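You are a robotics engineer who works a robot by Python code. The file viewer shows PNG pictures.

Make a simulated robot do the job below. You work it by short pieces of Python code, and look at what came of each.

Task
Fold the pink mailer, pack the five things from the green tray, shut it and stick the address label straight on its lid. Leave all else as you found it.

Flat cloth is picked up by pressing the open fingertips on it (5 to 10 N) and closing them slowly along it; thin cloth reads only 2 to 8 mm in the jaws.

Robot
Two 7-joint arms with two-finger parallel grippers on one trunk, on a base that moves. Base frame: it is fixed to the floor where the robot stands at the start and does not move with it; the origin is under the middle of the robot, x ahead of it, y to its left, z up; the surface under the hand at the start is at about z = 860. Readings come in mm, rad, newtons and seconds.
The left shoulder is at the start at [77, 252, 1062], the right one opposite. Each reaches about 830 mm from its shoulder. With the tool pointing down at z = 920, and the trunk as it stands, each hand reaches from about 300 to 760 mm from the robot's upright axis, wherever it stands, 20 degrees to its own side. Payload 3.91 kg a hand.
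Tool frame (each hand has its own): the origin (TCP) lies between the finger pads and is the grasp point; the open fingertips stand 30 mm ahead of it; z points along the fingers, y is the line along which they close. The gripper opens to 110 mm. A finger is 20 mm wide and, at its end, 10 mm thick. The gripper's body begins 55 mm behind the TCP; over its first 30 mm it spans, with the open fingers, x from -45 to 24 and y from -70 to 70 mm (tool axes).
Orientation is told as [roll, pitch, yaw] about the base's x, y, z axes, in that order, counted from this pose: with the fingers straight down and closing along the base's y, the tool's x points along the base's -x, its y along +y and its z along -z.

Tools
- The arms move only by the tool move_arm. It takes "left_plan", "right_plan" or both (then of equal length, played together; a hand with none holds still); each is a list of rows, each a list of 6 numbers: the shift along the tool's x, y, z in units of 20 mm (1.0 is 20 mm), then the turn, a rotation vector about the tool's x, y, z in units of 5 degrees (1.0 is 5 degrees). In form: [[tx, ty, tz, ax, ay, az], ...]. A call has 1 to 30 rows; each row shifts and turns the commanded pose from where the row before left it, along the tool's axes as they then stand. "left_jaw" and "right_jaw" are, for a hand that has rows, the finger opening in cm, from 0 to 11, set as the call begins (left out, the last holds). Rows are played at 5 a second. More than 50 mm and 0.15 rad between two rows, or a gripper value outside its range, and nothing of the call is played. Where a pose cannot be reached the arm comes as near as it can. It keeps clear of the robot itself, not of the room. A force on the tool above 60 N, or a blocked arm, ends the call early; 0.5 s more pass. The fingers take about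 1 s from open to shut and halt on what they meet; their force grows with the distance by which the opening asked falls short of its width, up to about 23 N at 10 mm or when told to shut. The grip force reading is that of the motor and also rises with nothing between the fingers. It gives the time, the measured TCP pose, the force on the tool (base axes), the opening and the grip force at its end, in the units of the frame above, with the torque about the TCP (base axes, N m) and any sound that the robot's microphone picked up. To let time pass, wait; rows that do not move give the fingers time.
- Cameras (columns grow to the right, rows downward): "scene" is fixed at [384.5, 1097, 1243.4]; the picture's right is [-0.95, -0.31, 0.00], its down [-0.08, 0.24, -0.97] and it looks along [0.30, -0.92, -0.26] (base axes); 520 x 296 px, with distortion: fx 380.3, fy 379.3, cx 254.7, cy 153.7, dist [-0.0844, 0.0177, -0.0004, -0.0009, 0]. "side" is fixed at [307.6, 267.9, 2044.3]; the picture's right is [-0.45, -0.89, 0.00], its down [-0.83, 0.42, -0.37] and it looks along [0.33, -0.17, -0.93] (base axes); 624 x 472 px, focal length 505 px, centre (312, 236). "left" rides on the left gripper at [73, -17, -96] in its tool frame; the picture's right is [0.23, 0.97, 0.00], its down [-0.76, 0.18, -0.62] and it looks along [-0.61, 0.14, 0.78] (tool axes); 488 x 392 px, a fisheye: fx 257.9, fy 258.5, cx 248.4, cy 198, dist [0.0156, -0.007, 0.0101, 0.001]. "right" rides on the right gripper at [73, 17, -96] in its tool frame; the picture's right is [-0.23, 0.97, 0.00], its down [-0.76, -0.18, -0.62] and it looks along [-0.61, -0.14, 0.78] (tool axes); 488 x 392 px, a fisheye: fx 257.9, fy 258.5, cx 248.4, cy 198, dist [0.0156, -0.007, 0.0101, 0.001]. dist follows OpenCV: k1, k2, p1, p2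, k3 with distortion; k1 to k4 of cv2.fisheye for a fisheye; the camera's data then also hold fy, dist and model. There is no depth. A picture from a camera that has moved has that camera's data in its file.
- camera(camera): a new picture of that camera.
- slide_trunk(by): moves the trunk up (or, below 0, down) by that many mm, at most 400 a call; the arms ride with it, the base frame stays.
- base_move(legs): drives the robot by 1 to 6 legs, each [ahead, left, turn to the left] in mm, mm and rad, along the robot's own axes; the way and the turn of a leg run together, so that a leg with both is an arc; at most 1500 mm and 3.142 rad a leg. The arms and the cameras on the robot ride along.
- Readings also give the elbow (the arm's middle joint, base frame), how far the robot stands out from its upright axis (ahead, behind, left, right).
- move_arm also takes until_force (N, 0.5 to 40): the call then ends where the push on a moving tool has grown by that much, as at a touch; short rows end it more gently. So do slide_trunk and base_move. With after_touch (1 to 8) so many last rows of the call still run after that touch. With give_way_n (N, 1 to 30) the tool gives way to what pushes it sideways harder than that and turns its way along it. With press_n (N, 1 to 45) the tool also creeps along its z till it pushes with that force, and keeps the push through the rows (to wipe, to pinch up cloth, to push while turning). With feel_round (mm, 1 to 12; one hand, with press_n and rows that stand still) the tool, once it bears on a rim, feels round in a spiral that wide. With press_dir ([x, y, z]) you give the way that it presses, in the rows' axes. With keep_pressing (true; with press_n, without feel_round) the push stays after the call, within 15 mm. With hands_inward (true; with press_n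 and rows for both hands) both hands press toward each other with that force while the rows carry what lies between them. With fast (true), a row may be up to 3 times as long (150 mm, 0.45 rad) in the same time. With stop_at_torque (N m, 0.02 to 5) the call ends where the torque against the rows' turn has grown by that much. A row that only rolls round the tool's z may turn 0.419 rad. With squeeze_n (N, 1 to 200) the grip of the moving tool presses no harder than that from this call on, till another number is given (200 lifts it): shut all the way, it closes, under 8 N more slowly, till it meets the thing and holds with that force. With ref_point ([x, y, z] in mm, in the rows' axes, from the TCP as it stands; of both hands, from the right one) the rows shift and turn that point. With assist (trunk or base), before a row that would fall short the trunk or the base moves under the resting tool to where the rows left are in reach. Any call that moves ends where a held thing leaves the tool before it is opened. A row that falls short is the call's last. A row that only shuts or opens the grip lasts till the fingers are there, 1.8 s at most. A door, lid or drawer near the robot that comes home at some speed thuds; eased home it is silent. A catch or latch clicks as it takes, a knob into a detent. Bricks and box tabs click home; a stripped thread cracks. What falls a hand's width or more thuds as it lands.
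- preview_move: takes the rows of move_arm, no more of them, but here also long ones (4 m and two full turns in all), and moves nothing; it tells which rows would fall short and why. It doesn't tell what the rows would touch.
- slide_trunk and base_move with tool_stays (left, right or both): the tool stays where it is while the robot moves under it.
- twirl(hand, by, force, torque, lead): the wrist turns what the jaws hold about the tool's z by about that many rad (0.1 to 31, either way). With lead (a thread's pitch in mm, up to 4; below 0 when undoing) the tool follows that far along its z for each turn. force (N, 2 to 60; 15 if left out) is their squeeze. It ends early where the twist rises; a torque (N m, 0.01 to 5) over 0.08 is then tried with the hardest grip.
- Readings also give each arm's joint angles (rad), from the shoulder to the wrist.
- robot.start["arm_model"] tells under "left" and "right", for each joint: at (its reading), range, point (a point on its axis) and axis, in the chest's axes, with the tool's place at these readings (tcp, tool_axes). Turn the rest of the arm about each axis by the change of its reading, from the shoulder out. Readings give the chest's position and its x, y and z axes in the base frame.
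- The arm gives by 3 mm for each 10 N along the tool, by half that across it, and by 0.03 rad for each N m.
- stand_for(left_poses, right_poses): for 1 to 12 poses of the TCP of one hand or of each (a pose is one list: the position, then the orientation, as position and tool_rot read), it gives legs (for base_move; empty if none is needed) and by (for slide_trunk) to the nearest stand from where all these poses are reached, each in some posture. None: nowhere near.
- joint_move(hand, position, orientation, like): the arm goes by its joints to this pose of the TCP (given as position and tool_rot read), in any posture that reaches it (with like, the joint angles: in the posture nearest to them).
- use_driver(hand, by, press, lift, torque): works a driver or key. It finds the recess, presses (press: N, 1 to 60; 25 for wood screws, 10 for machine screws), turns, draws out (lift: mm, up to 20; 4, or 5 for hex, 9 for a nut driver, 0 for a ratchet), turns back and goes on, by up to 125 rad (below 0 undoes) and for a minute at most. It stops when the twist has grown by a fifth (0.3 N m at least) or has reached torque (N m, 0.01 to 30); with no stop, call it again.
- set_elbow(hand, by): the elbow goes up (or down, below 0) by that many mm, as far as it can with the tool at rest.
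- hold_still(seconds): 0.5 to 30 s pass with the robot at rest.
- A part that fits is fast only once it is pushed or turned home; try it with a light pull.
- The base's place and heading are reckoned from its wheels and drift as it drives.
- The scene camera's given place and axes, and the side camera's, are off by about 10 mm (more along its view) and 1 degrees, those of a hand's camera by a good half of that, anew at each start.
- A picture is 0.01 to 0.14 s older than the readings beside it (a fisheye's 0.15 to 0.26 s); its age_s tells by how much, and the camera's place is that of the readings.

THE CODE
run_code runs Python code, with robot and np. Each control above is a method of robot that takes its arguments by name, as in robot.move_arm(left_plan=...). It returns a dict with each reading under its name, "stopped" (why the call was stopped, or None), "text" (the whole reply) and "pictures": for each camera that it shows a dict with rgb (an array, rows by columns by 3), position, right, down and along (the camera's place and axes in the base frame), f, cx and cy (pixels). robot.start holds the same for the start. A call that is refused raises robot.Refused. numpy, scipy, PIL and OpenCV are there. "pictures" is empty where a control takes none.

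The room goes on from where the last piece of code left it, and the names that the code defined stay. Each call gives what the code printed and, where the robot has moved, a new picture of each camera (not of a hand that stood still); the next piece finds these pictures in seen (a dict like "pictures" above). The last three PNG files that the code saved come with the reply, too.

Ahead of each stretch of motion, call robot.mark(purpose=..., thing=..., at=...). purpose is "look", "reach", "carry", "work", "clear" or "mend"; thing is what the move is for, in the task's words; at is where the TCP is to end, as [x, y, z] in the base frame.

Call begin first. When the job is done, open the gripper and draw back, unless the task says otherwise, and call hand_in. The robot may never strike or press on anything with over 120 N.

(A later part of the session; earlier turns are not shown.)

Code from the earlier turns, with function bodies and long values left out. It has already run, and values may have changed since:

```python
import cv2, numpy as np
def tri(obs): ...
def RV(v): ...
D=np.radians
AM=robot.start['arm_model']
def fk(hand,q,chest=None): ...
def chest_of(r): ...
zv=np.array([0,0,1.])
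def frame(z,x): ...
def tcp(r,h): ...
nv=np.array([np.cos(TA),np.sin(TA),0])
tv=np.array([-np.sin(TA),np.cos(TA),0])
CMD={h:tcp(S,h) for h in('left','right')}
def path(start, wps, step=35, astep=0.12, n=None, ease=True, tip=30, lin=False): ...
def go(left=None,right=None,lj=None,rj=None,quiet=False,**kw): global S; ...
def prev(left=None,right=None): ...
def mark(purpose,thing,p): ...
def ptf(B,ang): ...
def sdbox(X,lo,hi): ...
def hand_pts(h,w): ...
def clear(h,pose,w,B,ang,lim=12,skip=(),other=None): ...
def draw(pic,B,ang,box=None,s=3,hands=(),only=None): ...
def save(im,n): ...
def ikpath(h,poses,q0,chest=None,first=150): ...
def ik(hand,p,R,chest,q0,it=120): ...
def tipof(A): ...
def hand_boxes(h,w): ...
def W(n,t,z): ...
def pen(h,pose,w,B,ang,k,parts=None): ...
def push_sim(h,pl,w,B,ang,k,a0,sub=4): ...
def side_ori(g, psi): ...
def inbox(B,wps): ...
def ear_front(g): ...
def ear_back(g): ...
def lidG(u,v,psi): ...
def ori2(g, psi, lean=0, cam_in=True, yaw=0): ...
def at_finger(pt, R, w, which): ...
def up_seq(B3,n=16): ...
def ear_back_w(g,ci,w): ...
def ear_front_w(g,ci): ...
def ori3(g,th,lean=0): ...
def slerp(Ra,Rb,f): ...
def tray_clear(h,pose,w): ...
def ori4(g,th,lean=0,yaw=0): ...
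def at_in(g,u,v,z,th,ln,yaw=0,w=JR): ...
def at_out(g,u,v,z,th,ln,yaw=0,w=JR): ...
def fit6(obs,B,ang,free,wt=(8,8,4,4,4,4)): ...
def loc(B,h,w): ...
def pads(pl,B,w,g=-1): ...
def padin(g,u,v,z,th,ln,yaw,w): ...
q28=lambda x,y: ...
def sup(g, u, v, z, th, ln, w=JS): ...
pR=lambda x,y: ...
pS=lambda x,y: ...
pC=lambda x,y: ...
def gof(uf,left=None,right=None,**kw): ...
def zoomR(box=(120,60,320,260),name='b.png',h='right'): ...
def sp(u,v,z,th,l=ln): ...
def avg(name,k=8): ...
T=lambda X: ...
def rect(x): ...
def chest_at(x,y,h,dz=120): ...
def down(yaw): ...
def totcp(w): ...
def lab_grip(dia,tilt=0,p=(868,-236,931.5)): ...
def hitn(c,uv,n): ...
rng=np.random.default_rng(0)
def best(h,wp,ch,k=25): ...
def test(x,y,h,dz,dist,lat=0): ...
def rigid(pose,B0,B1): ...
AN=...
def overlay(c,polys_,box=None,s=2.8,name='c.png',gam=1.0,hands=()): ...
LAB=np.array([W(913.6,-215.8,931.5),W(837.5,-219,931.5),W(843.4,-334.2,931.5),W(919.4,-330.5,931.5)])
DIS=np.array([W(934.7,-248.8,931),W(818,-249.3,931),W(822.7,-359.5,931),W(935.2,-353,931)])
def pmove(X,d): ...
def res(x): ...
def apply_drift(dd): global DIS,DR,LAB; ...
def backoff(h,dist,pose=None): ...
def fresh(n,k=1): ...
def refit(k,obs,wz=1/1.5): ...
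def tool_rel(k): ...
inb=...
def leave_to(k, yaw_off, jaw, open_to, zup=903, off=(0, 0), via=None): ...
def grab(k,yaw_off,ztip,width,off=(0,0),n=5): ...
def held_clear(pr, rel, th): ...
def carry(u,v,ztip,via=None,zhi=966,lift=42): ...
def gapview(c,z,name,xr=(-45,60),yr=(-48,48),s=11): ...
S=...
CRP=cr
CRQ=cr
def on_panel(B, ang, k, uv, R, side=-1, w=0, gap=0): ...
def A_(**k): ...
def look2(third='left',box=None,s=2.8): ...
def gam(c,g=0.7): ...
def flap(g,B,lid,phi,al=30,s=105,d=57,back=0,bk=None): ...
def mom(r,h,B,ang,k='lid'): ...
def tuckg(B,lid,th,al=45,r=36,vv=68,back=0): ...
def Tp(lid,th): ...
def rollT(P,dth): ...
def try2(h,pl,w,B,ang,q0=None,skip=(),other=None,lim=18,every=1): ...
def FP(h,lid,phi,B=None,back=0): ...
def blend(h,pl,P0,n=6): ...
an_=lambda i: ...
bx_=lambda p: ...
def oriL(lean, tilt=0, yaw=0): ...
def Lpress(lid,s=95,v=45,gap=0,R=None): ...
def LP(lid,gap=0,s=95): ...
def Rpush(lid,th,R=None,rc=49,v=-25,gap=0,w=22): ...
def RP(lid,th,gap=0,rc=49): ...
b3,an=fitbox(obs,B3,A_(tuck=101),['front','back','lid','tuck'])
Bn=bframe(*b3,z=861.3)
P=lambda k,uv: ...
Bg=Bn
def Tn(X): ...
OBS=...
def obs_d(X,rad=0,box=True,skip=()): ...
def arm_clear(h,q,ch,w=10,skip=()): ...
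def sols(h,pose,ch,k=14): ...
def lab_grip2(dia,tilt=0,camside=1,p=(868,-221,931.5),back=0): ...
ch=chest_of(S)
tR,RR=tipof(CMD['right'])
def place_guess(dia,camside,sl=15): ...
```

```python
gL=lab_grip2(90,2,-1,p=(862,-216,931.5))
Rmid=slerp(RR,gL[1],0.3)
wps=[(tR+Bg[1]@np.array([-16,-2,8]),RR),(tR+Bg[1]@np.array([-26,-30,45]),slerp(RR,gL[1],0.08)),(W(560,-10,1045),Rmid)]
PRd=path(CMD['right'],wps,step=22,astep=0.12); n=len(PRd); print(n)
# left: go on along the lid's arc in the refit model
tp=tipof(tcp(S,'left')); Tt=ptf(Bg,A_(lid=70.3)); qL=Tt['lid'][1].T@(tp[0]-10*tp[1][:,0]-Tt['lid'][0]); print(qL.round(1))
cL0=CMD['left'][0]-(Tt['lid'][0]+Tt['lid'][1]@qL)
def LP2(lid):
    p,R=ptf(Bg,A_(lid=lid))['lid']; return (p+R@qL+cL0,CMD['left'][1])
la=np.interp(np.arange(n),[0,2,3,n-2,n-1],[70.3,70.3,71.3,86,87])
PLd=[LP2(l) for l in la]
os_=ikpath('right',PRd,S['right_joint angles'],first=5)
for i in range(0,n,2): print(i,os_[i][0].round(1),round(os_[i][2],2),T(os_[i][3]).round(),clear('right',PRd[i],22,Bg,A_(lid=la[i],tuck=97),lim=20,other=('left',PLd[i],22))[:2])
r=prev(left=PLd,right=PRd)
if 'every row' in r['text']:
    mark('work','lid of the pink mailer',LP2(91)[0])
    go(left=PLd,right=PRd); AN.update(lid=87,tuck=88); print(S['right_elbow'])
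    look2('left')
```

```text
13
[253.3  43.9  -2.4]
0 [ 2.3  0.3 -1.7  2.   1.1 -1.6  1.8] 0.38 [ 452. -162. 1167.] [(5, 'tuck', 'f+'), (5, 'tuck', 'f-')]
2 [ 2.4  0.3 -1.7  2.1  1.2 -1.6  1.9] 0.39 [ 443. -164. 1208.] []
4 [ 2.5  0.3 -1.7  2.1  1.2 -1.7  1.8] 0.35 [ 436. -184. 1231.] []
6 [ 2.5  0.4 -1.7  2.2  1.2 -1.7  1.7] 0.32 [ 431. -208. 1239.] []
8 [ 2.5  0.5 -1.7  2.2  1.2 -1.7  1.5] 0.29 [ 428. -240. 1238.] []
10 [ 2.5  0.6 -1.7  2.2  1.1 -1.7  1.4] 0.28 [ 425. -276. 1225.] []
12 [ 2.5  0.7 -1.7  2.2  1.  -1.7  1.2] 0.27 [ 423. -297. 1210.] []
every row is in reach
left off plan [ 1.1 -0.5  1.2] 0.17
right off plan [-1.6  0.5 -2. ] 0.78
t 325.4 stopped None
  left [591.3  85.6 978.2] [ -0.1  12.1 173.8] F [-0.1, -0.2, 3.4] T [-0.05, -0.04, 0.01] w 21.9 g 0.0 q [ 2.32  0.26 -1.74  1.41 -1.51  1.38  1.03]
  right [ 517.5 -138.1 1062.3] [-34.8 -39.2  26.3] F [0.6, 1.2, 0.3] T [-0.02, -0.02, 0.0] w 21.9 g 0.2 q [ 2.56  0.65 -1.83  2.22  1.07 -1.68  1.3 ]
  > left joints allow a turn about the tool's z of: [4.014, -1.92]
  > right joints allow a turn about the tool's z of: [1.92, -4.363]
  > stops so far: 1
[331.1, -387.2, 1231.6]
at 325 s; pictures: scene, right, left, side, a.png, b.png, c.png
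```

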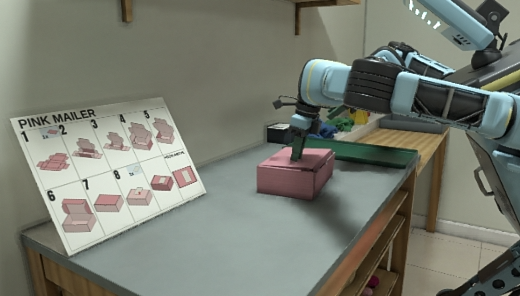

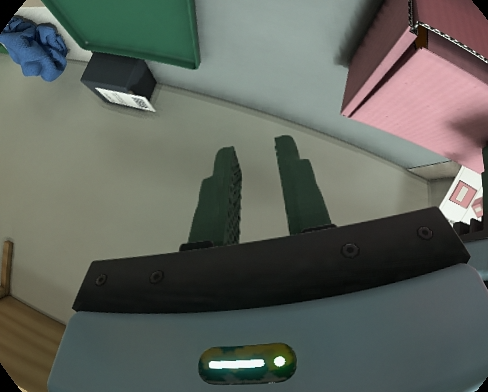

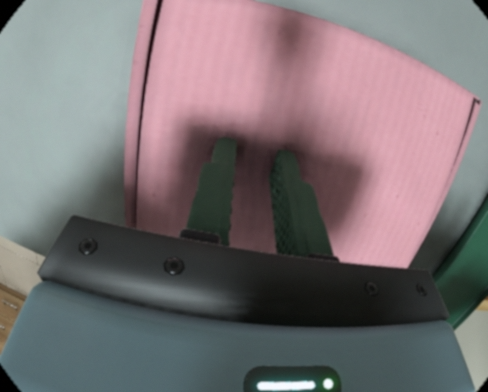

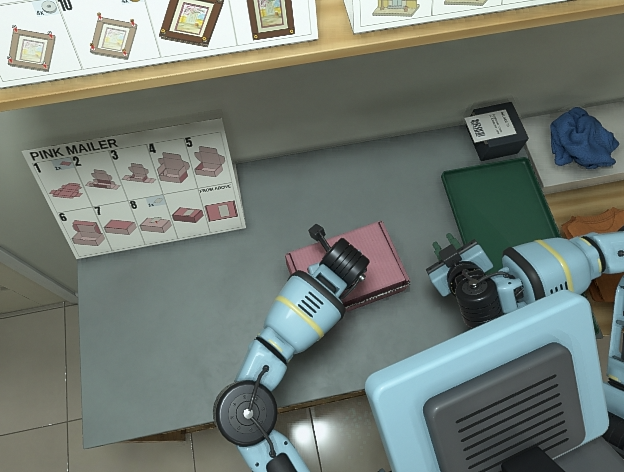

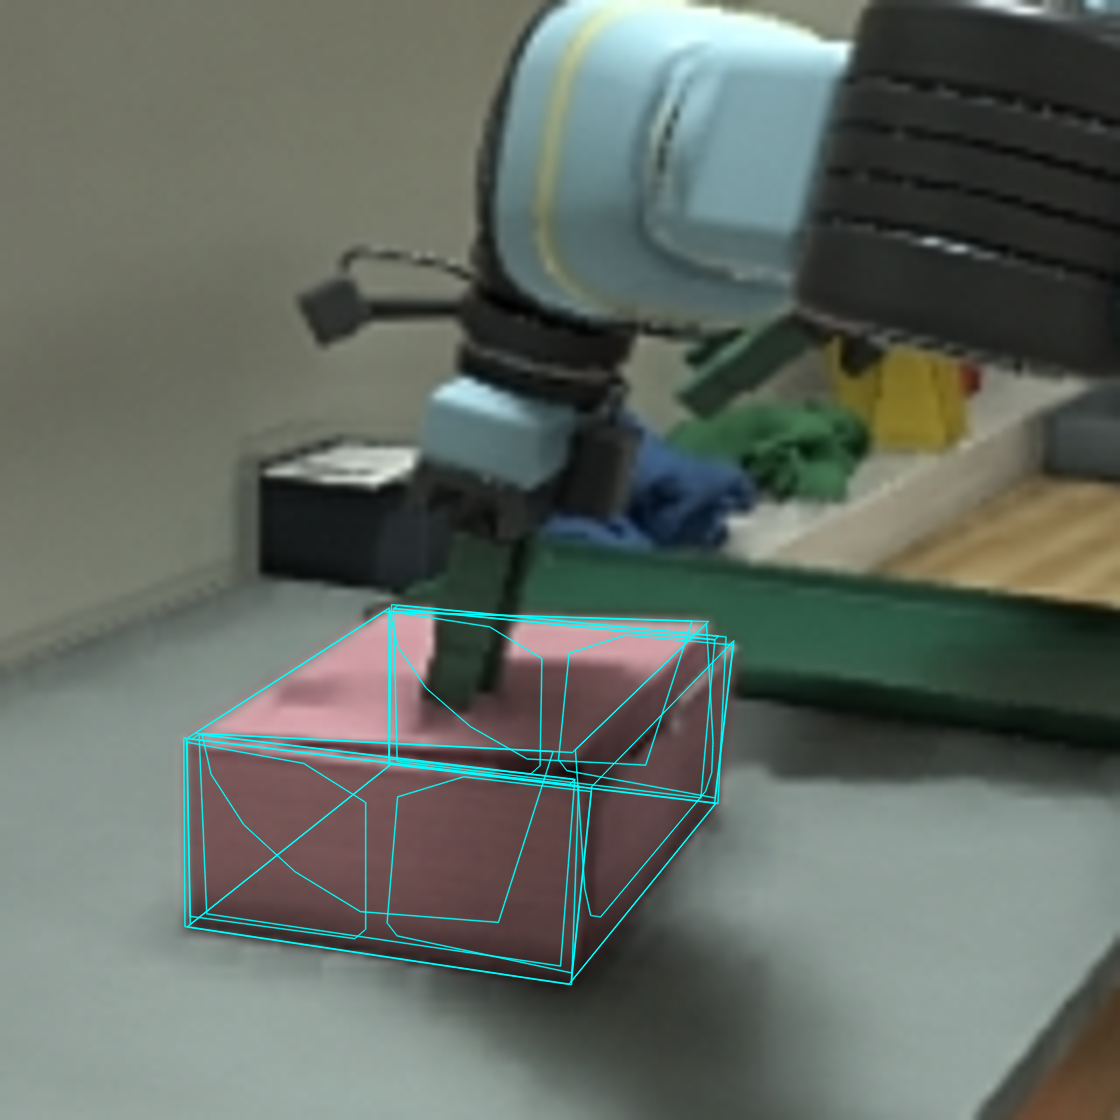

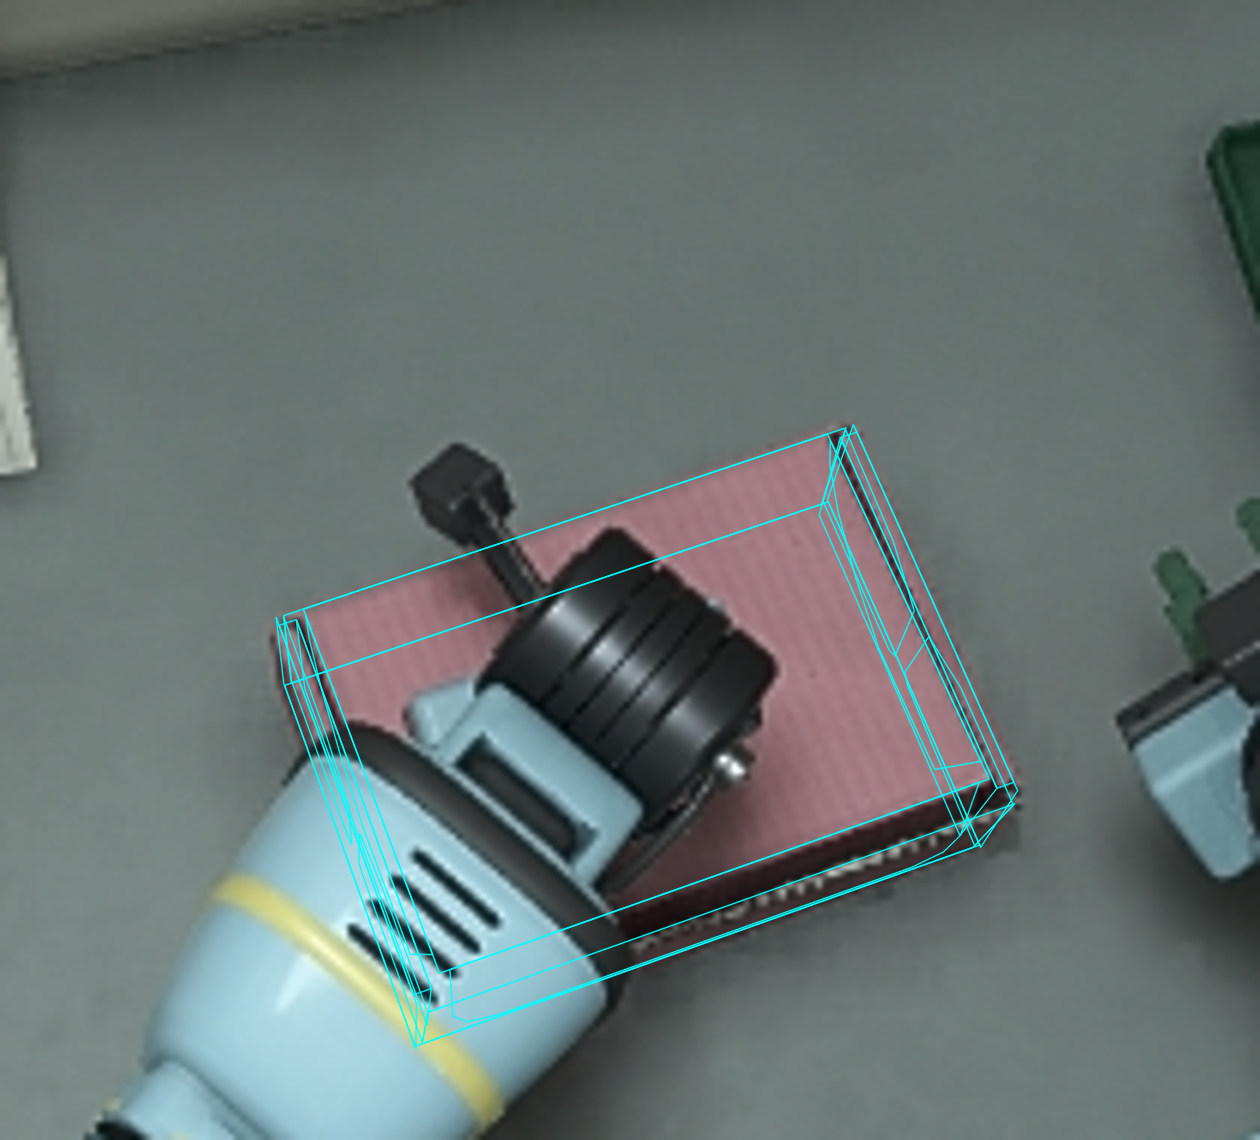

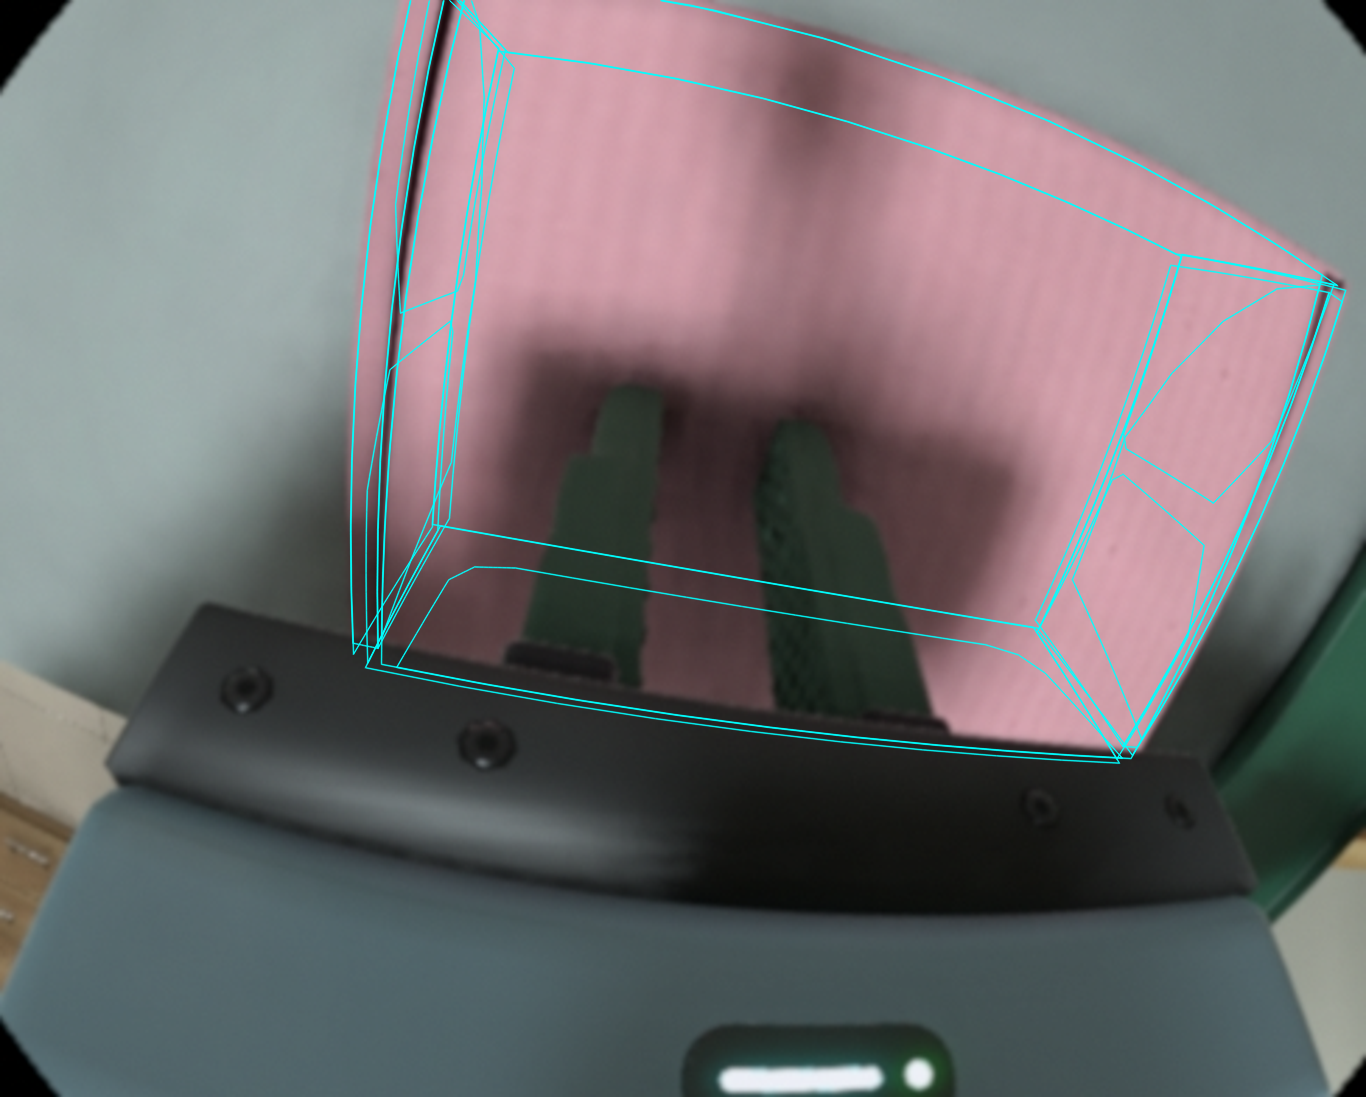

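```python
p0,R0_=CMD['left']
PLe=[(p0-zv*d,R0_) for d in np.arange(1.5,15.1,1.5)]
mark('work','lid of the pink mailer',p0-zv*10)
gof(8,left=PLe); print(S['text'][-300:])
tp=tipof(tcp(S,'left')); print('corner z',bx_(tp[0]-10*tp[1][:,0]))
AN.update(lid=91.5)
save(draw(gam(fresh('scene',4)),None,None,(245,125,350,210),12),'a.png'); save(draw(gam(fresh('right',3)),None,None,(300,0,488,200),6),'c.png')
```

```text
left off plan [0.6 0.2 6.9] 0.18
t 327.9 stopped stopped in row 10 (left hand): the force on the tool changed by as much as was asked; the commanded pose now lies on the row's line, as far along as the tool got
  left [591.   86.4 968.9] [  0.   12.  173.7] F [-0.8, -0.2, 3.5] T [0.02, 0.05, 0.01] w 21.9 g 0.0 q [ 2.3   0.26 -1.75  1.41 -1.52  1.38  1.03]
  > left joints allow a turn about the tool's z of: [4.014, -1.92]
  > stops so far: 1
  > stopped in row 10 (left hand): the force on the tool changed by as much as was asked; the commanded pose now lies on the row's line, as far along as the tool got
position: [54.9, 39.7, 1117.2]
chest axes: [[0.8728, 0.0123, -0.4879], [-0.014, 0.9999, 0.0001], [0.4879, 0.0068, 0.8729]]
stops so far: 1
stopped in row 10 (left hand): the force on the tool changed by as much as was asked; the commanded pose now lies on the row's line, as far along as the tool got
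corner z [-15.6  44.3  76.2]
at 328 s; pictures: scene, left, side, a.png, c.png
```

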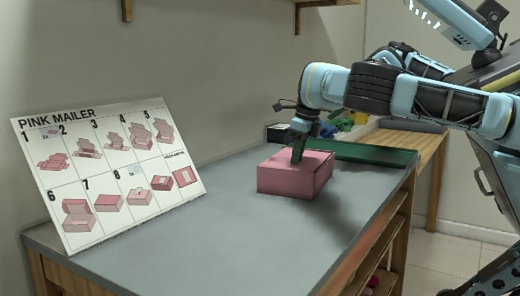

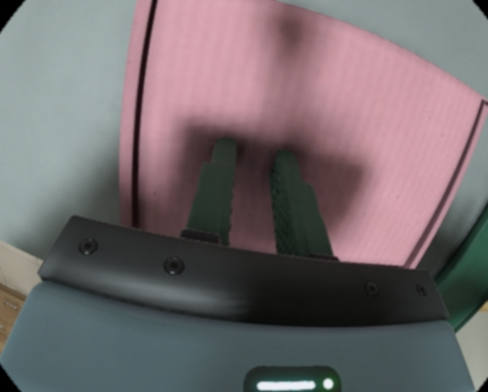

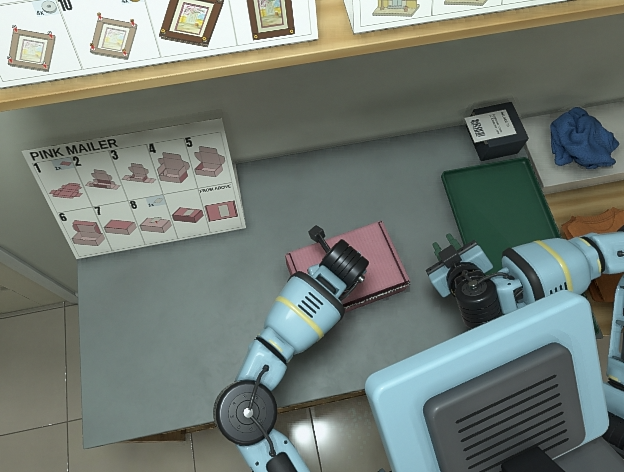

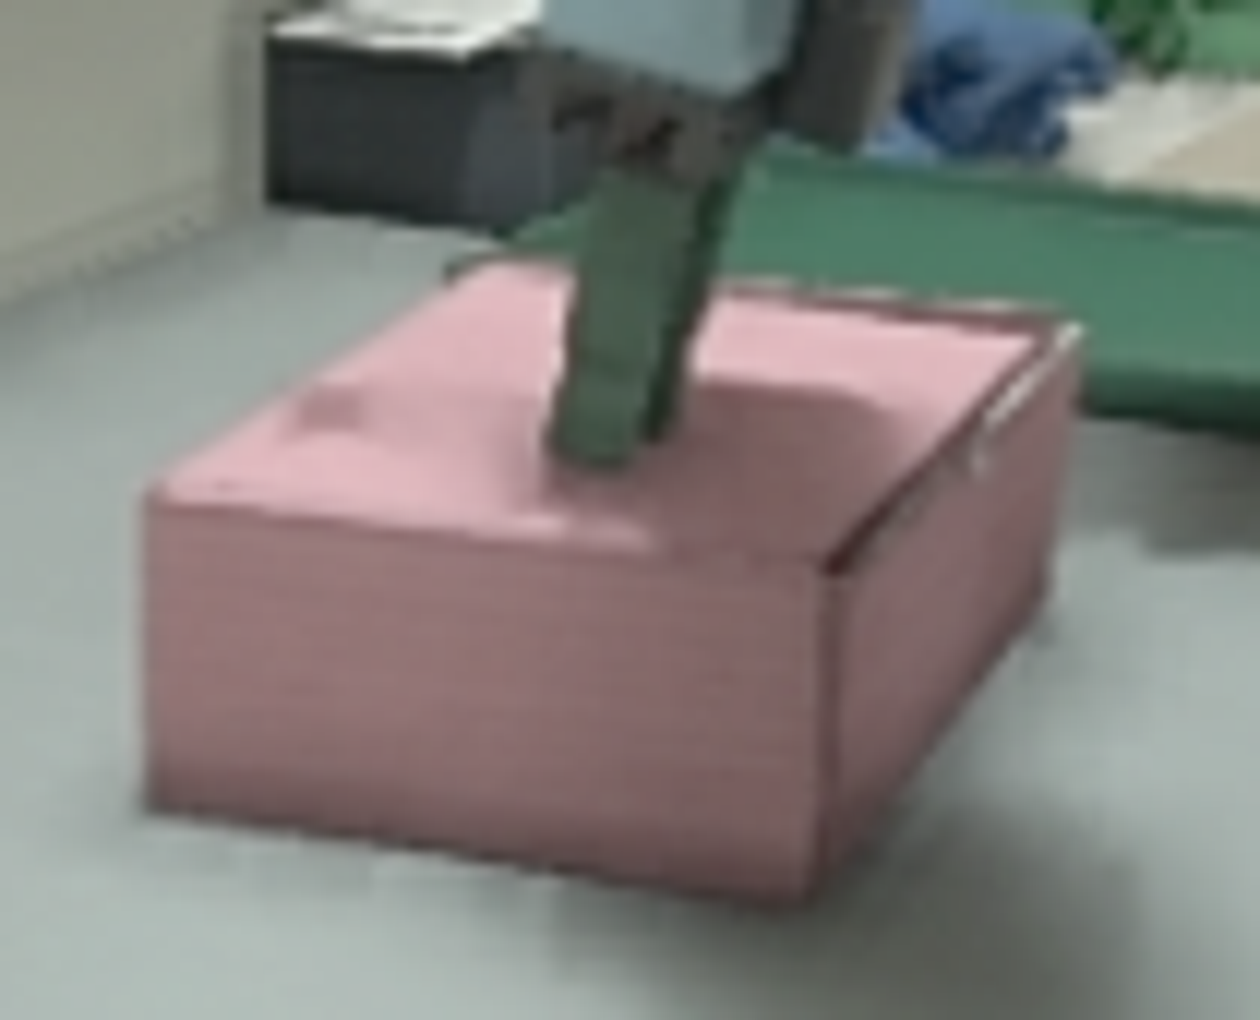

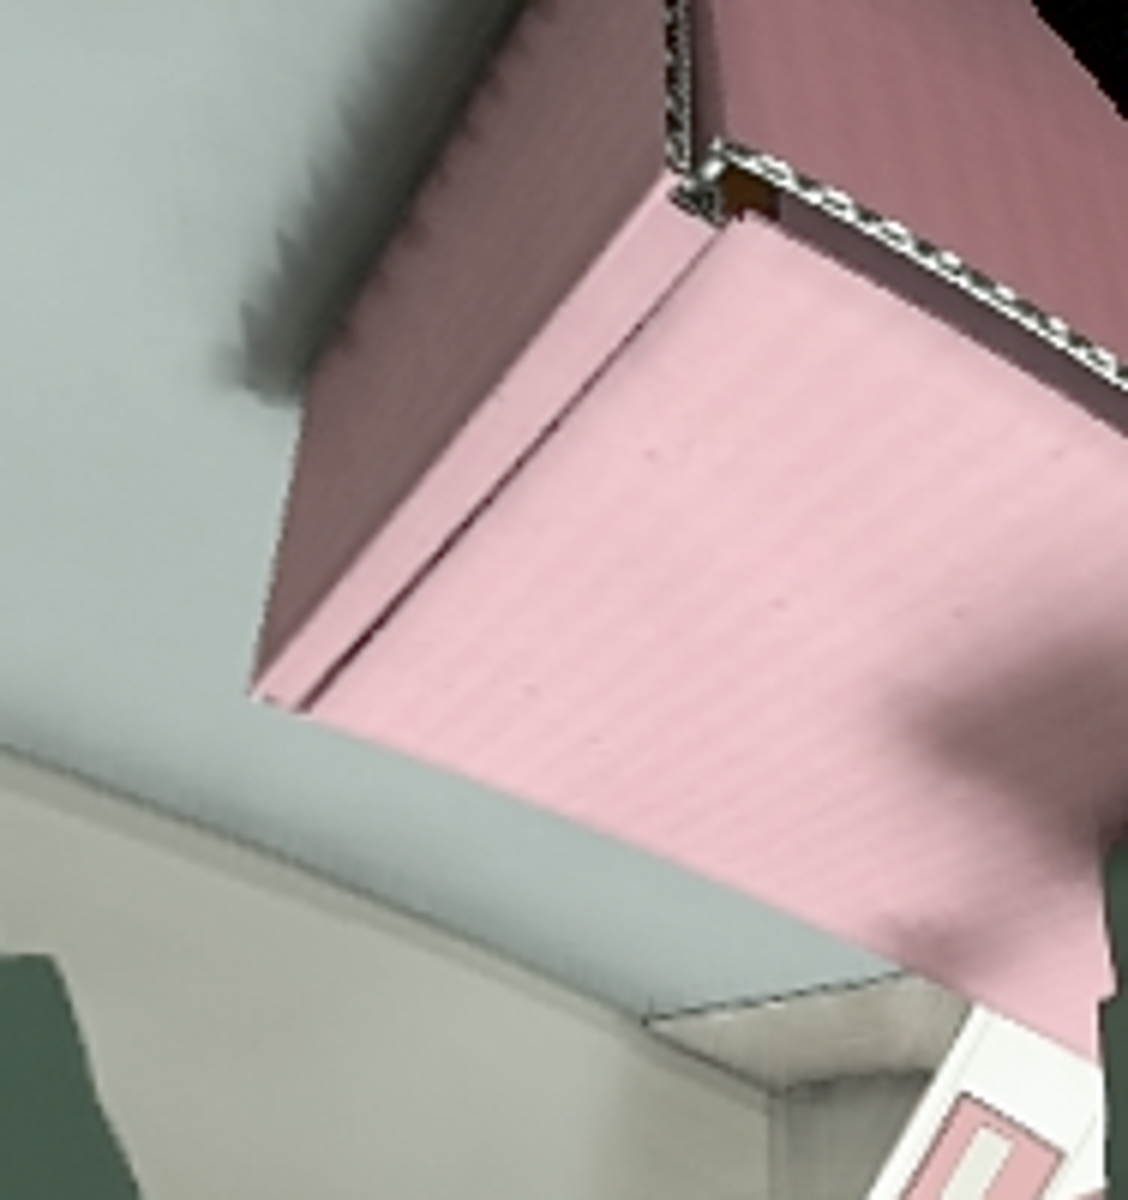

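```python
tL,RL=tipof(CMD['left'])
stg=lab_grip2(90,6,-1,p=(775,-214,962))
PRe=path(CMD['right'],[(W(680,-130,1020),slerp(CMD['right'][1],stg[1],0.6)),stg],step=28,astep=0.12); n=len(PRe); print(n)
PLf=path(CMD['left'],[(tL+zv*25,RL),(inb(30,118,150),RL)],n=min(n,11))
os_=ikpath('right',PRe+totcp([lab_grip2(90,2,-1,p=(815,-216,933)),gL]),S['right_joint angles'],first=5)
for i in list(range(0,n,3))+[n-1,n,n+1]: print(i,os_[i][0].round(1),round(os_[i][2],2),T(os_[i][3]).round(),arm_clear('right',os_[i][0],ch,22))
r=prev(left=PLf,right=PRe)
if 'every row' in r['text']:
    mark('reach','address label',totcp([gL])[0][0])
    go(left=PLf,right=PRe,lj=10); print(T(np.array(S['right_elbow'])).round(),arm_clear('right',np.array(S['right_joint angles']),chest_of(S),22))
    CS=fresh('scene',6); CD=fresh('side',6); CR=fresh('right',3); CL=fresh('left',3)
    save(draw(gam(CS),None,None,(245,115,350,210),12),'a.png'); save(draw(CL,Bg,AN,None,2.8,only=('lid',)),'b.png'); overlay(CR,[np.array(LAB),np.array(DIS)],None,2.8,'c.png',0.8)
```

```text
14
0 [ 2.6  0.7 -1.8  2.2  1.  -1.7  1.2] 0.3 [ 416. -301. 1228.] [(112, 'box', 'f+'), (119, 'box', 'F+'), (128, 'box', 'body')]
3 [ 2.3  0.8 -1.7  2.2  0.7 -1.7  0.8] 0.29 [ 414. -348. 1160.] [(128, 'box', 'body'), (144, 'trayL', 'cam'), (146, 'box', 'F+')]
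6 [ 2.   1.  -1.5  2.2  0.3 -1.5  0.4] 0.34 [ 389. -393. 1100.] [(123, 'trayL', 'body'), (128, 'trayL', 'f+'), (130, 'trayL', 'cam')]
9 [ 1.8  1.1 -1.4  2.   0.1 -1.2  0.2] 0.48 [ 359. -422. 1061.] [(94, 'trayL', 'body'), (110, 'tray', 'cam'), (110, 'trayL', 'wristj')]
12 [ 1.6  1.1 -1.3  1.8 -0.2 -0.9  0.1] 0.69 [ 342. -431. 1036.] [(60, 'tray', 'body'), (65, 'tray', 'wristj'), (77, 'trayR', 'fore')]
13 [ 1.5  1.1 -1.2  1.8 -0.2 -0.9  0.1] 0.73 [ 341. -430. 1031.] [(55, 'tray', 'body'), (57, 'tray', 'wristj'), (71, 'trayR', 'fore')]
14 [ 1.5  1.  -1.2  1.6 -0.4 -0.8  0.2] 0.96 [ 357. -403. 1002.] [(13, 'tray', 'wristj'), (20, 'tray', 'body'), (30, 'tray', 'fore')]
15 [ 1.5  0.9 -1.2  1.3 -0.5 -0.6  0.2] 1.2 [ 380. -370.  993.] [(12, 'tray', 'wristj'), (19, 'tray', 'body'), (27, 'tray', 'fore')]
every row is in reach
left off plan [-0.1 -0.4 -2.1] 0.0
right off plan [-3.2 -3.   0.6] 0.9
t 331.3 stopped None
  left [ 633.3  156.3 1038.5] [  0.   12.  173.7] F [0.0, 0.3, 0.1] T [-0.03, -0.02, -0.01] w 10.1 g 0.0 q [ 2.37  0.34 -1.69  1.25 -1.45  1.49  0.78]
  right [ 666.1 -392.4  965.7] [-84.6   0.4  75.3] F [-0.8, -0.4, -0.1] T [0.04, 0.04, -0.02] w 21.9 g 0.1 q [ 2.26  1.1  -2.18  1.8  -0.23 -0.97  0.49]
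  > left joints allow a turn about the tool's z of: [3.665, -2.269]
  > right joints allow a turn about the tool's z of: [5.411, -3.665]
  > stops so far: 1
[ 367. -420. 1121.] [(49, 'tray', 'body'), (53, 'tray', 'wristj'), (68, 'tray', 'wrist')]
at 331 s; pictures: scene, right, left, side, a.png, b.png, c.png
```

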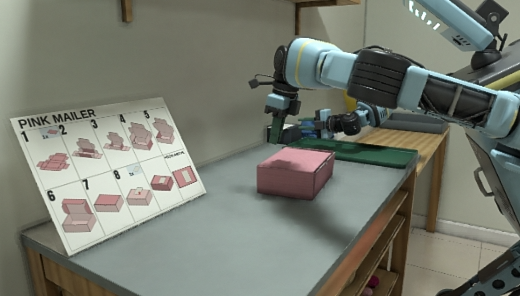

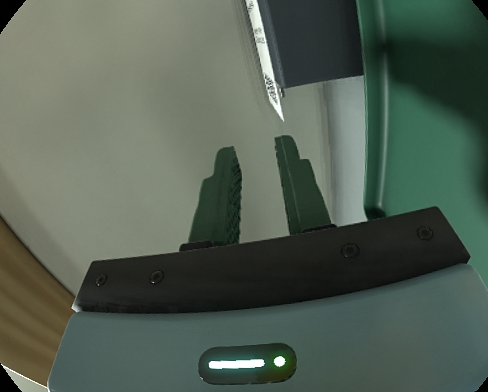

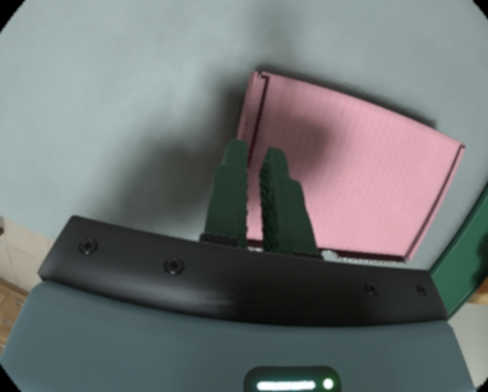

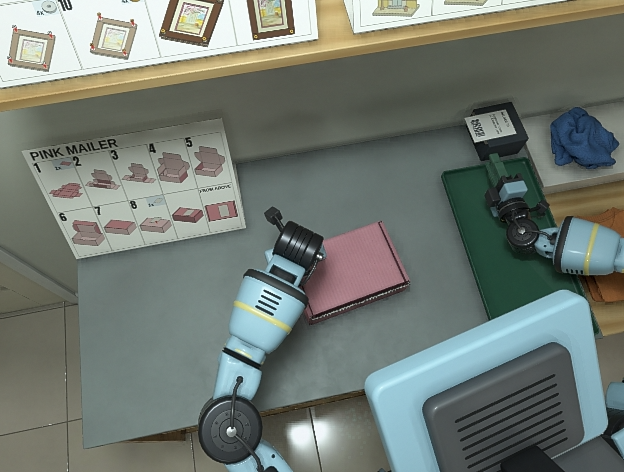

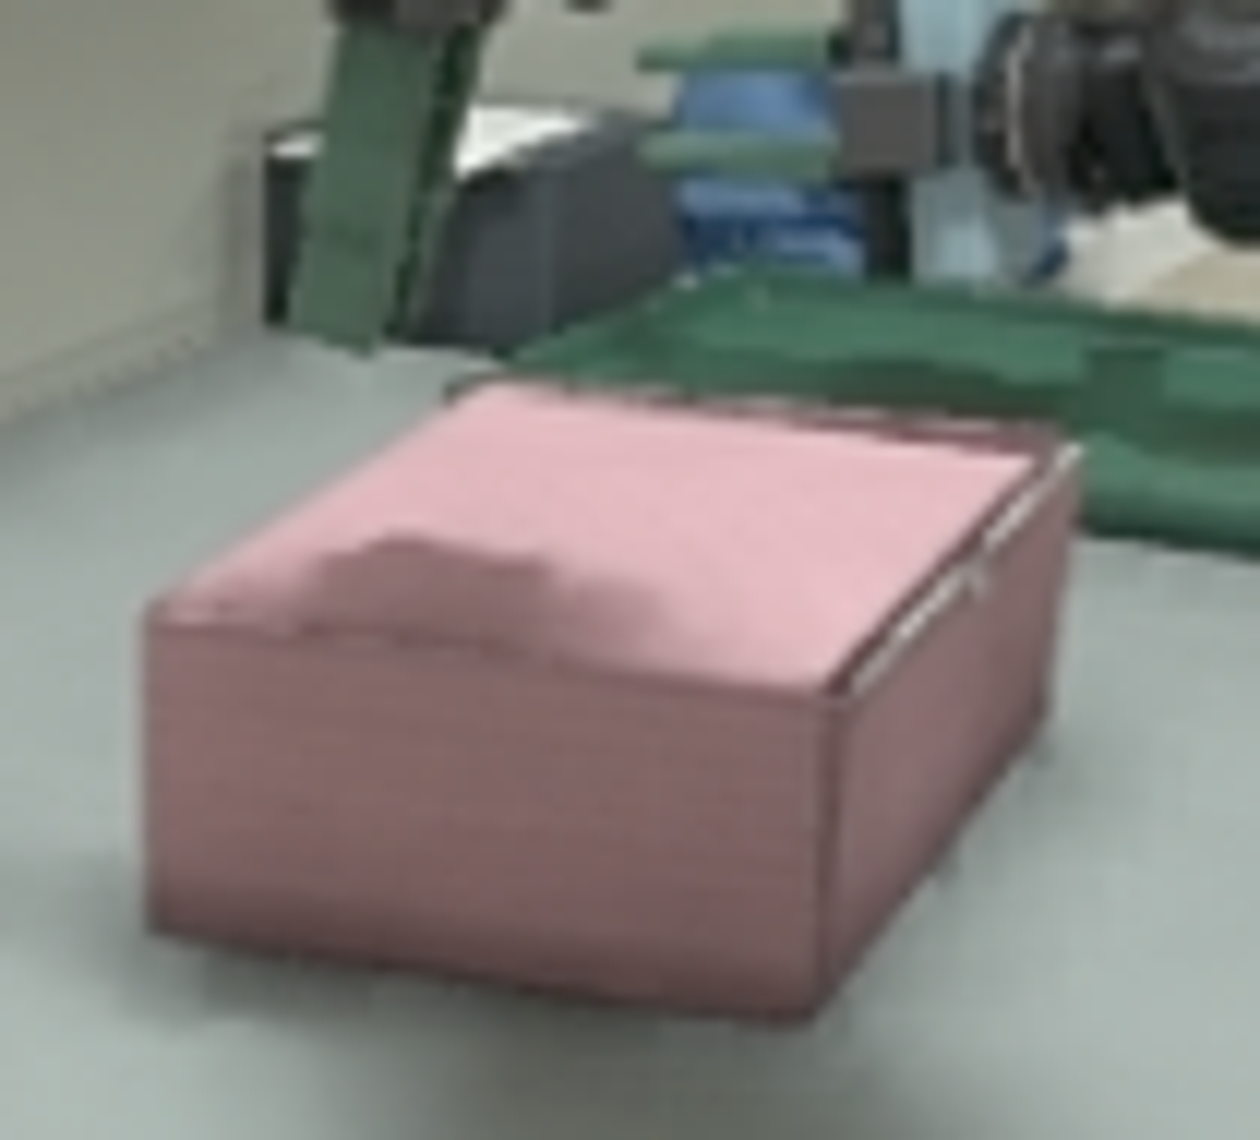

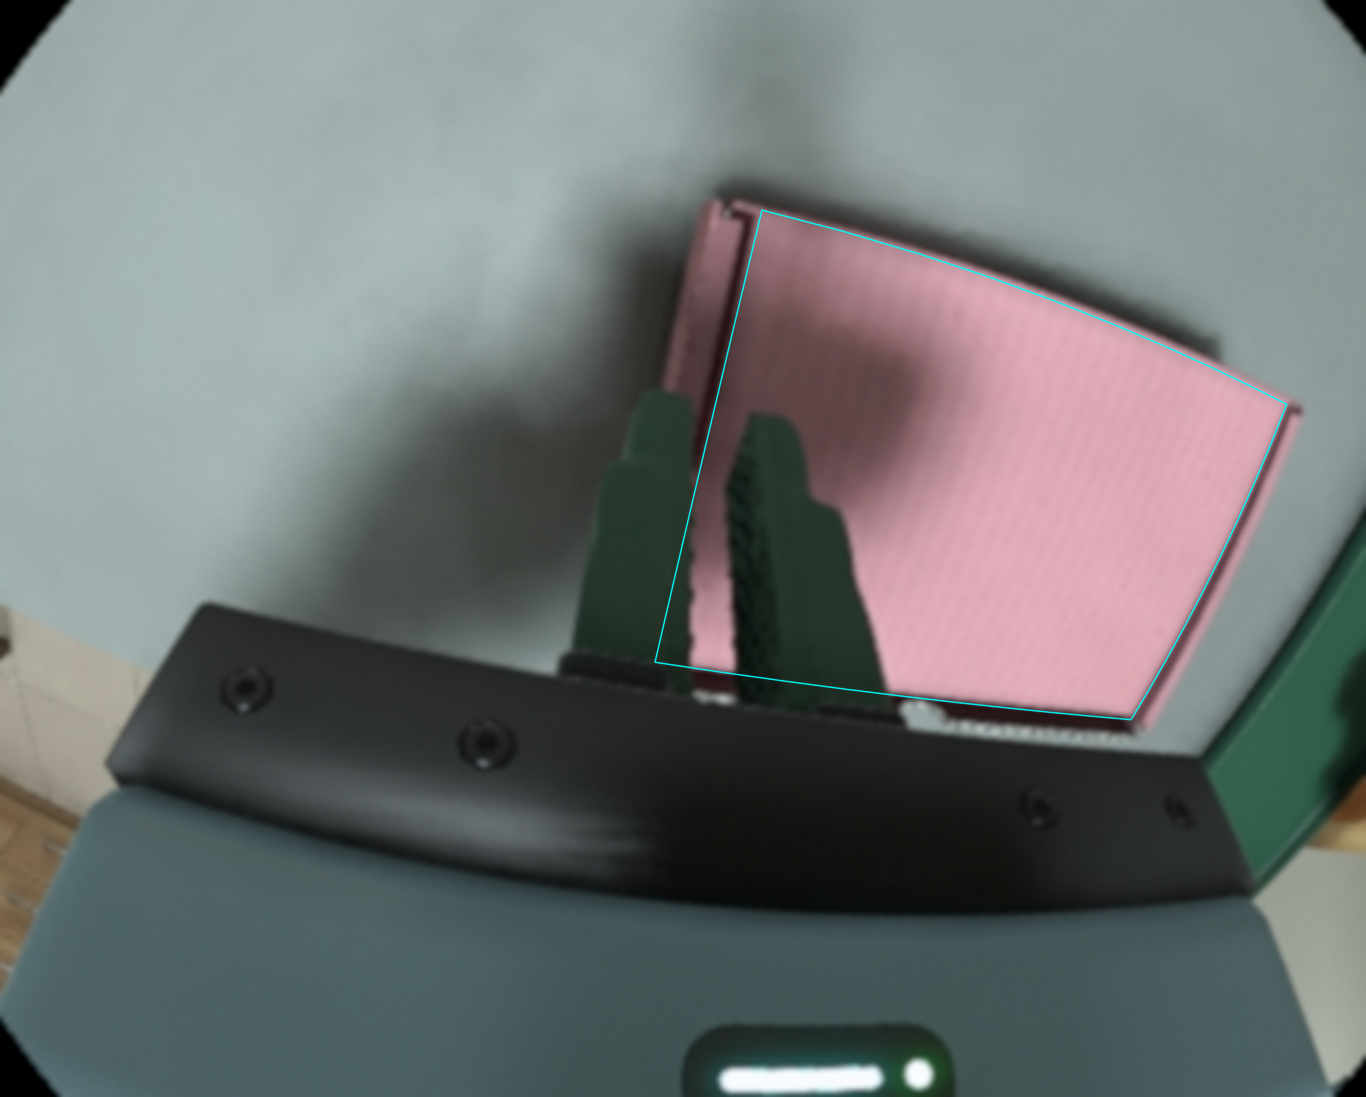

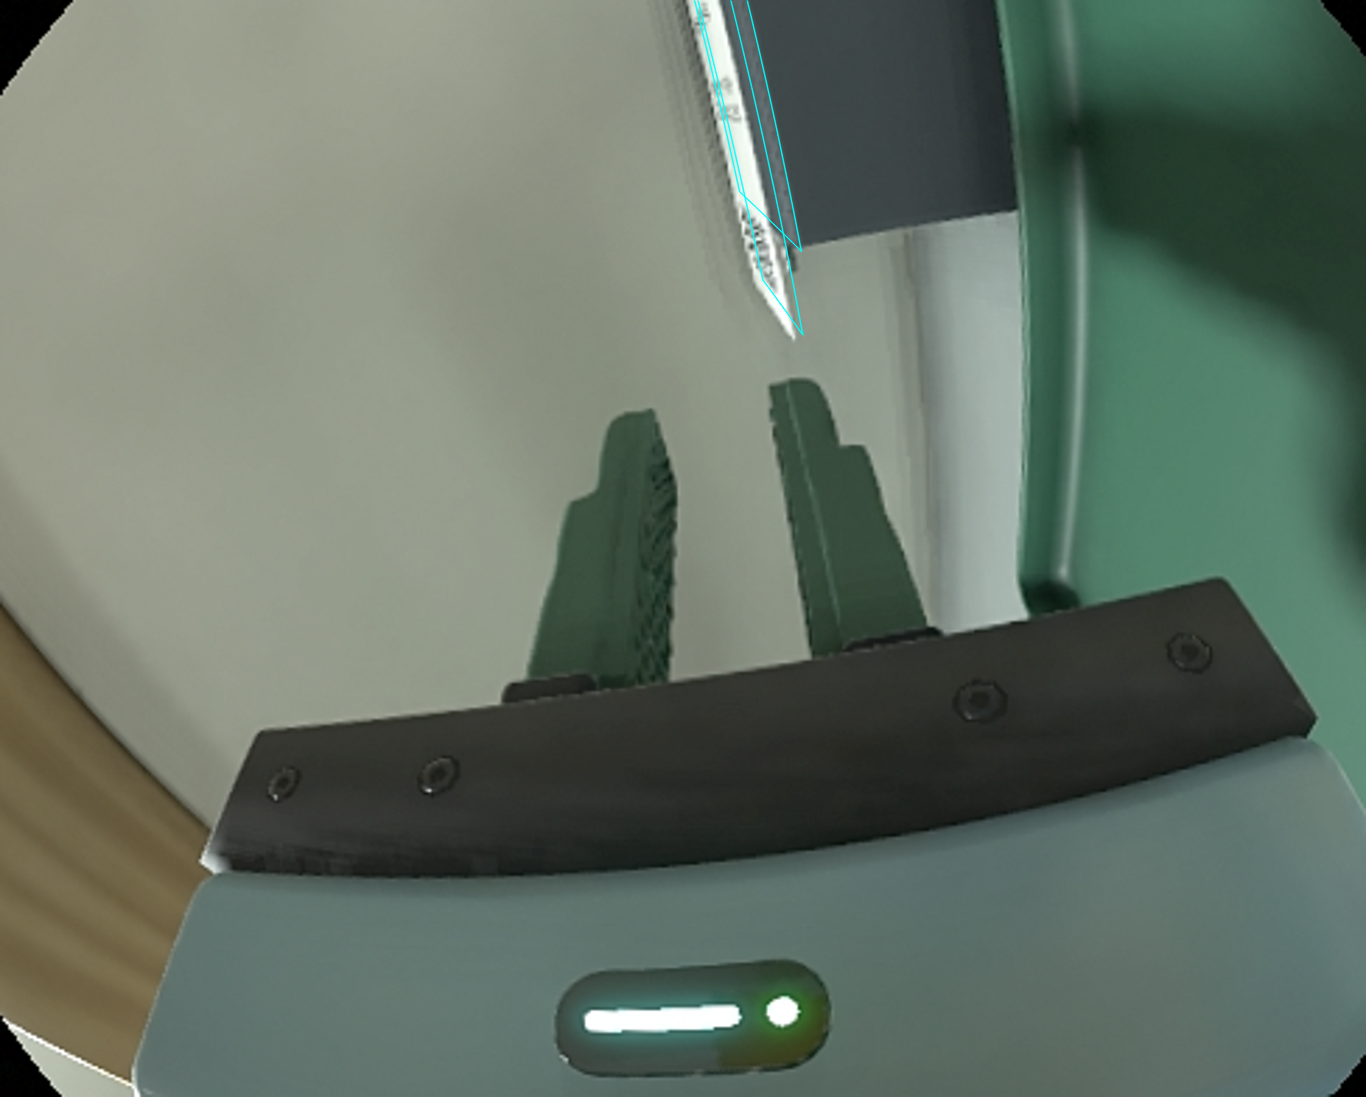

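```python
save(draw(gam(CR,0.7),None,None,(235,55,325,150),12),'a.png'); save(draw(gam(CD,0.8),None,None,(455,90,555,215),10),'b.png')
for cs_ in ([(CR,q28(795,338)),(CRP,q28(1250,298))],[(CR,q28(795,338)),(CRQ,q28(1346,395))],[(CR,q28(795,338)),(CRP,q28(1250,298)),(CRQ,q28(1346,395))]):
    try: o=tri(cs_); print(o, T(o if np.ndim(o)==1 and len(o)==3 else o[0]).round(1))
    except Exception as e: print(e)
print(T(tipof(tcp(S,'right'))[0]).round(1))
```

```text
setting an array element with a sequence. The requested array has an inhomogeneous shape after 1 dimensions. The detected shape was (2,) + inhomogeneous part.
setting an array element with a sequence. The requested array has an inhomogeneous shape after 1 dimensions. The detected shape was (2,) + inhomogeneous part.
setting an array element with a sequence. The requested array has an inhomogeneous shape after 2 dimensions. The detected shape was (2, 3) + inhomogeneous part.
[ 771.9 -217.3  962.9]
at 331 s; pictures: a.png, b.png
```

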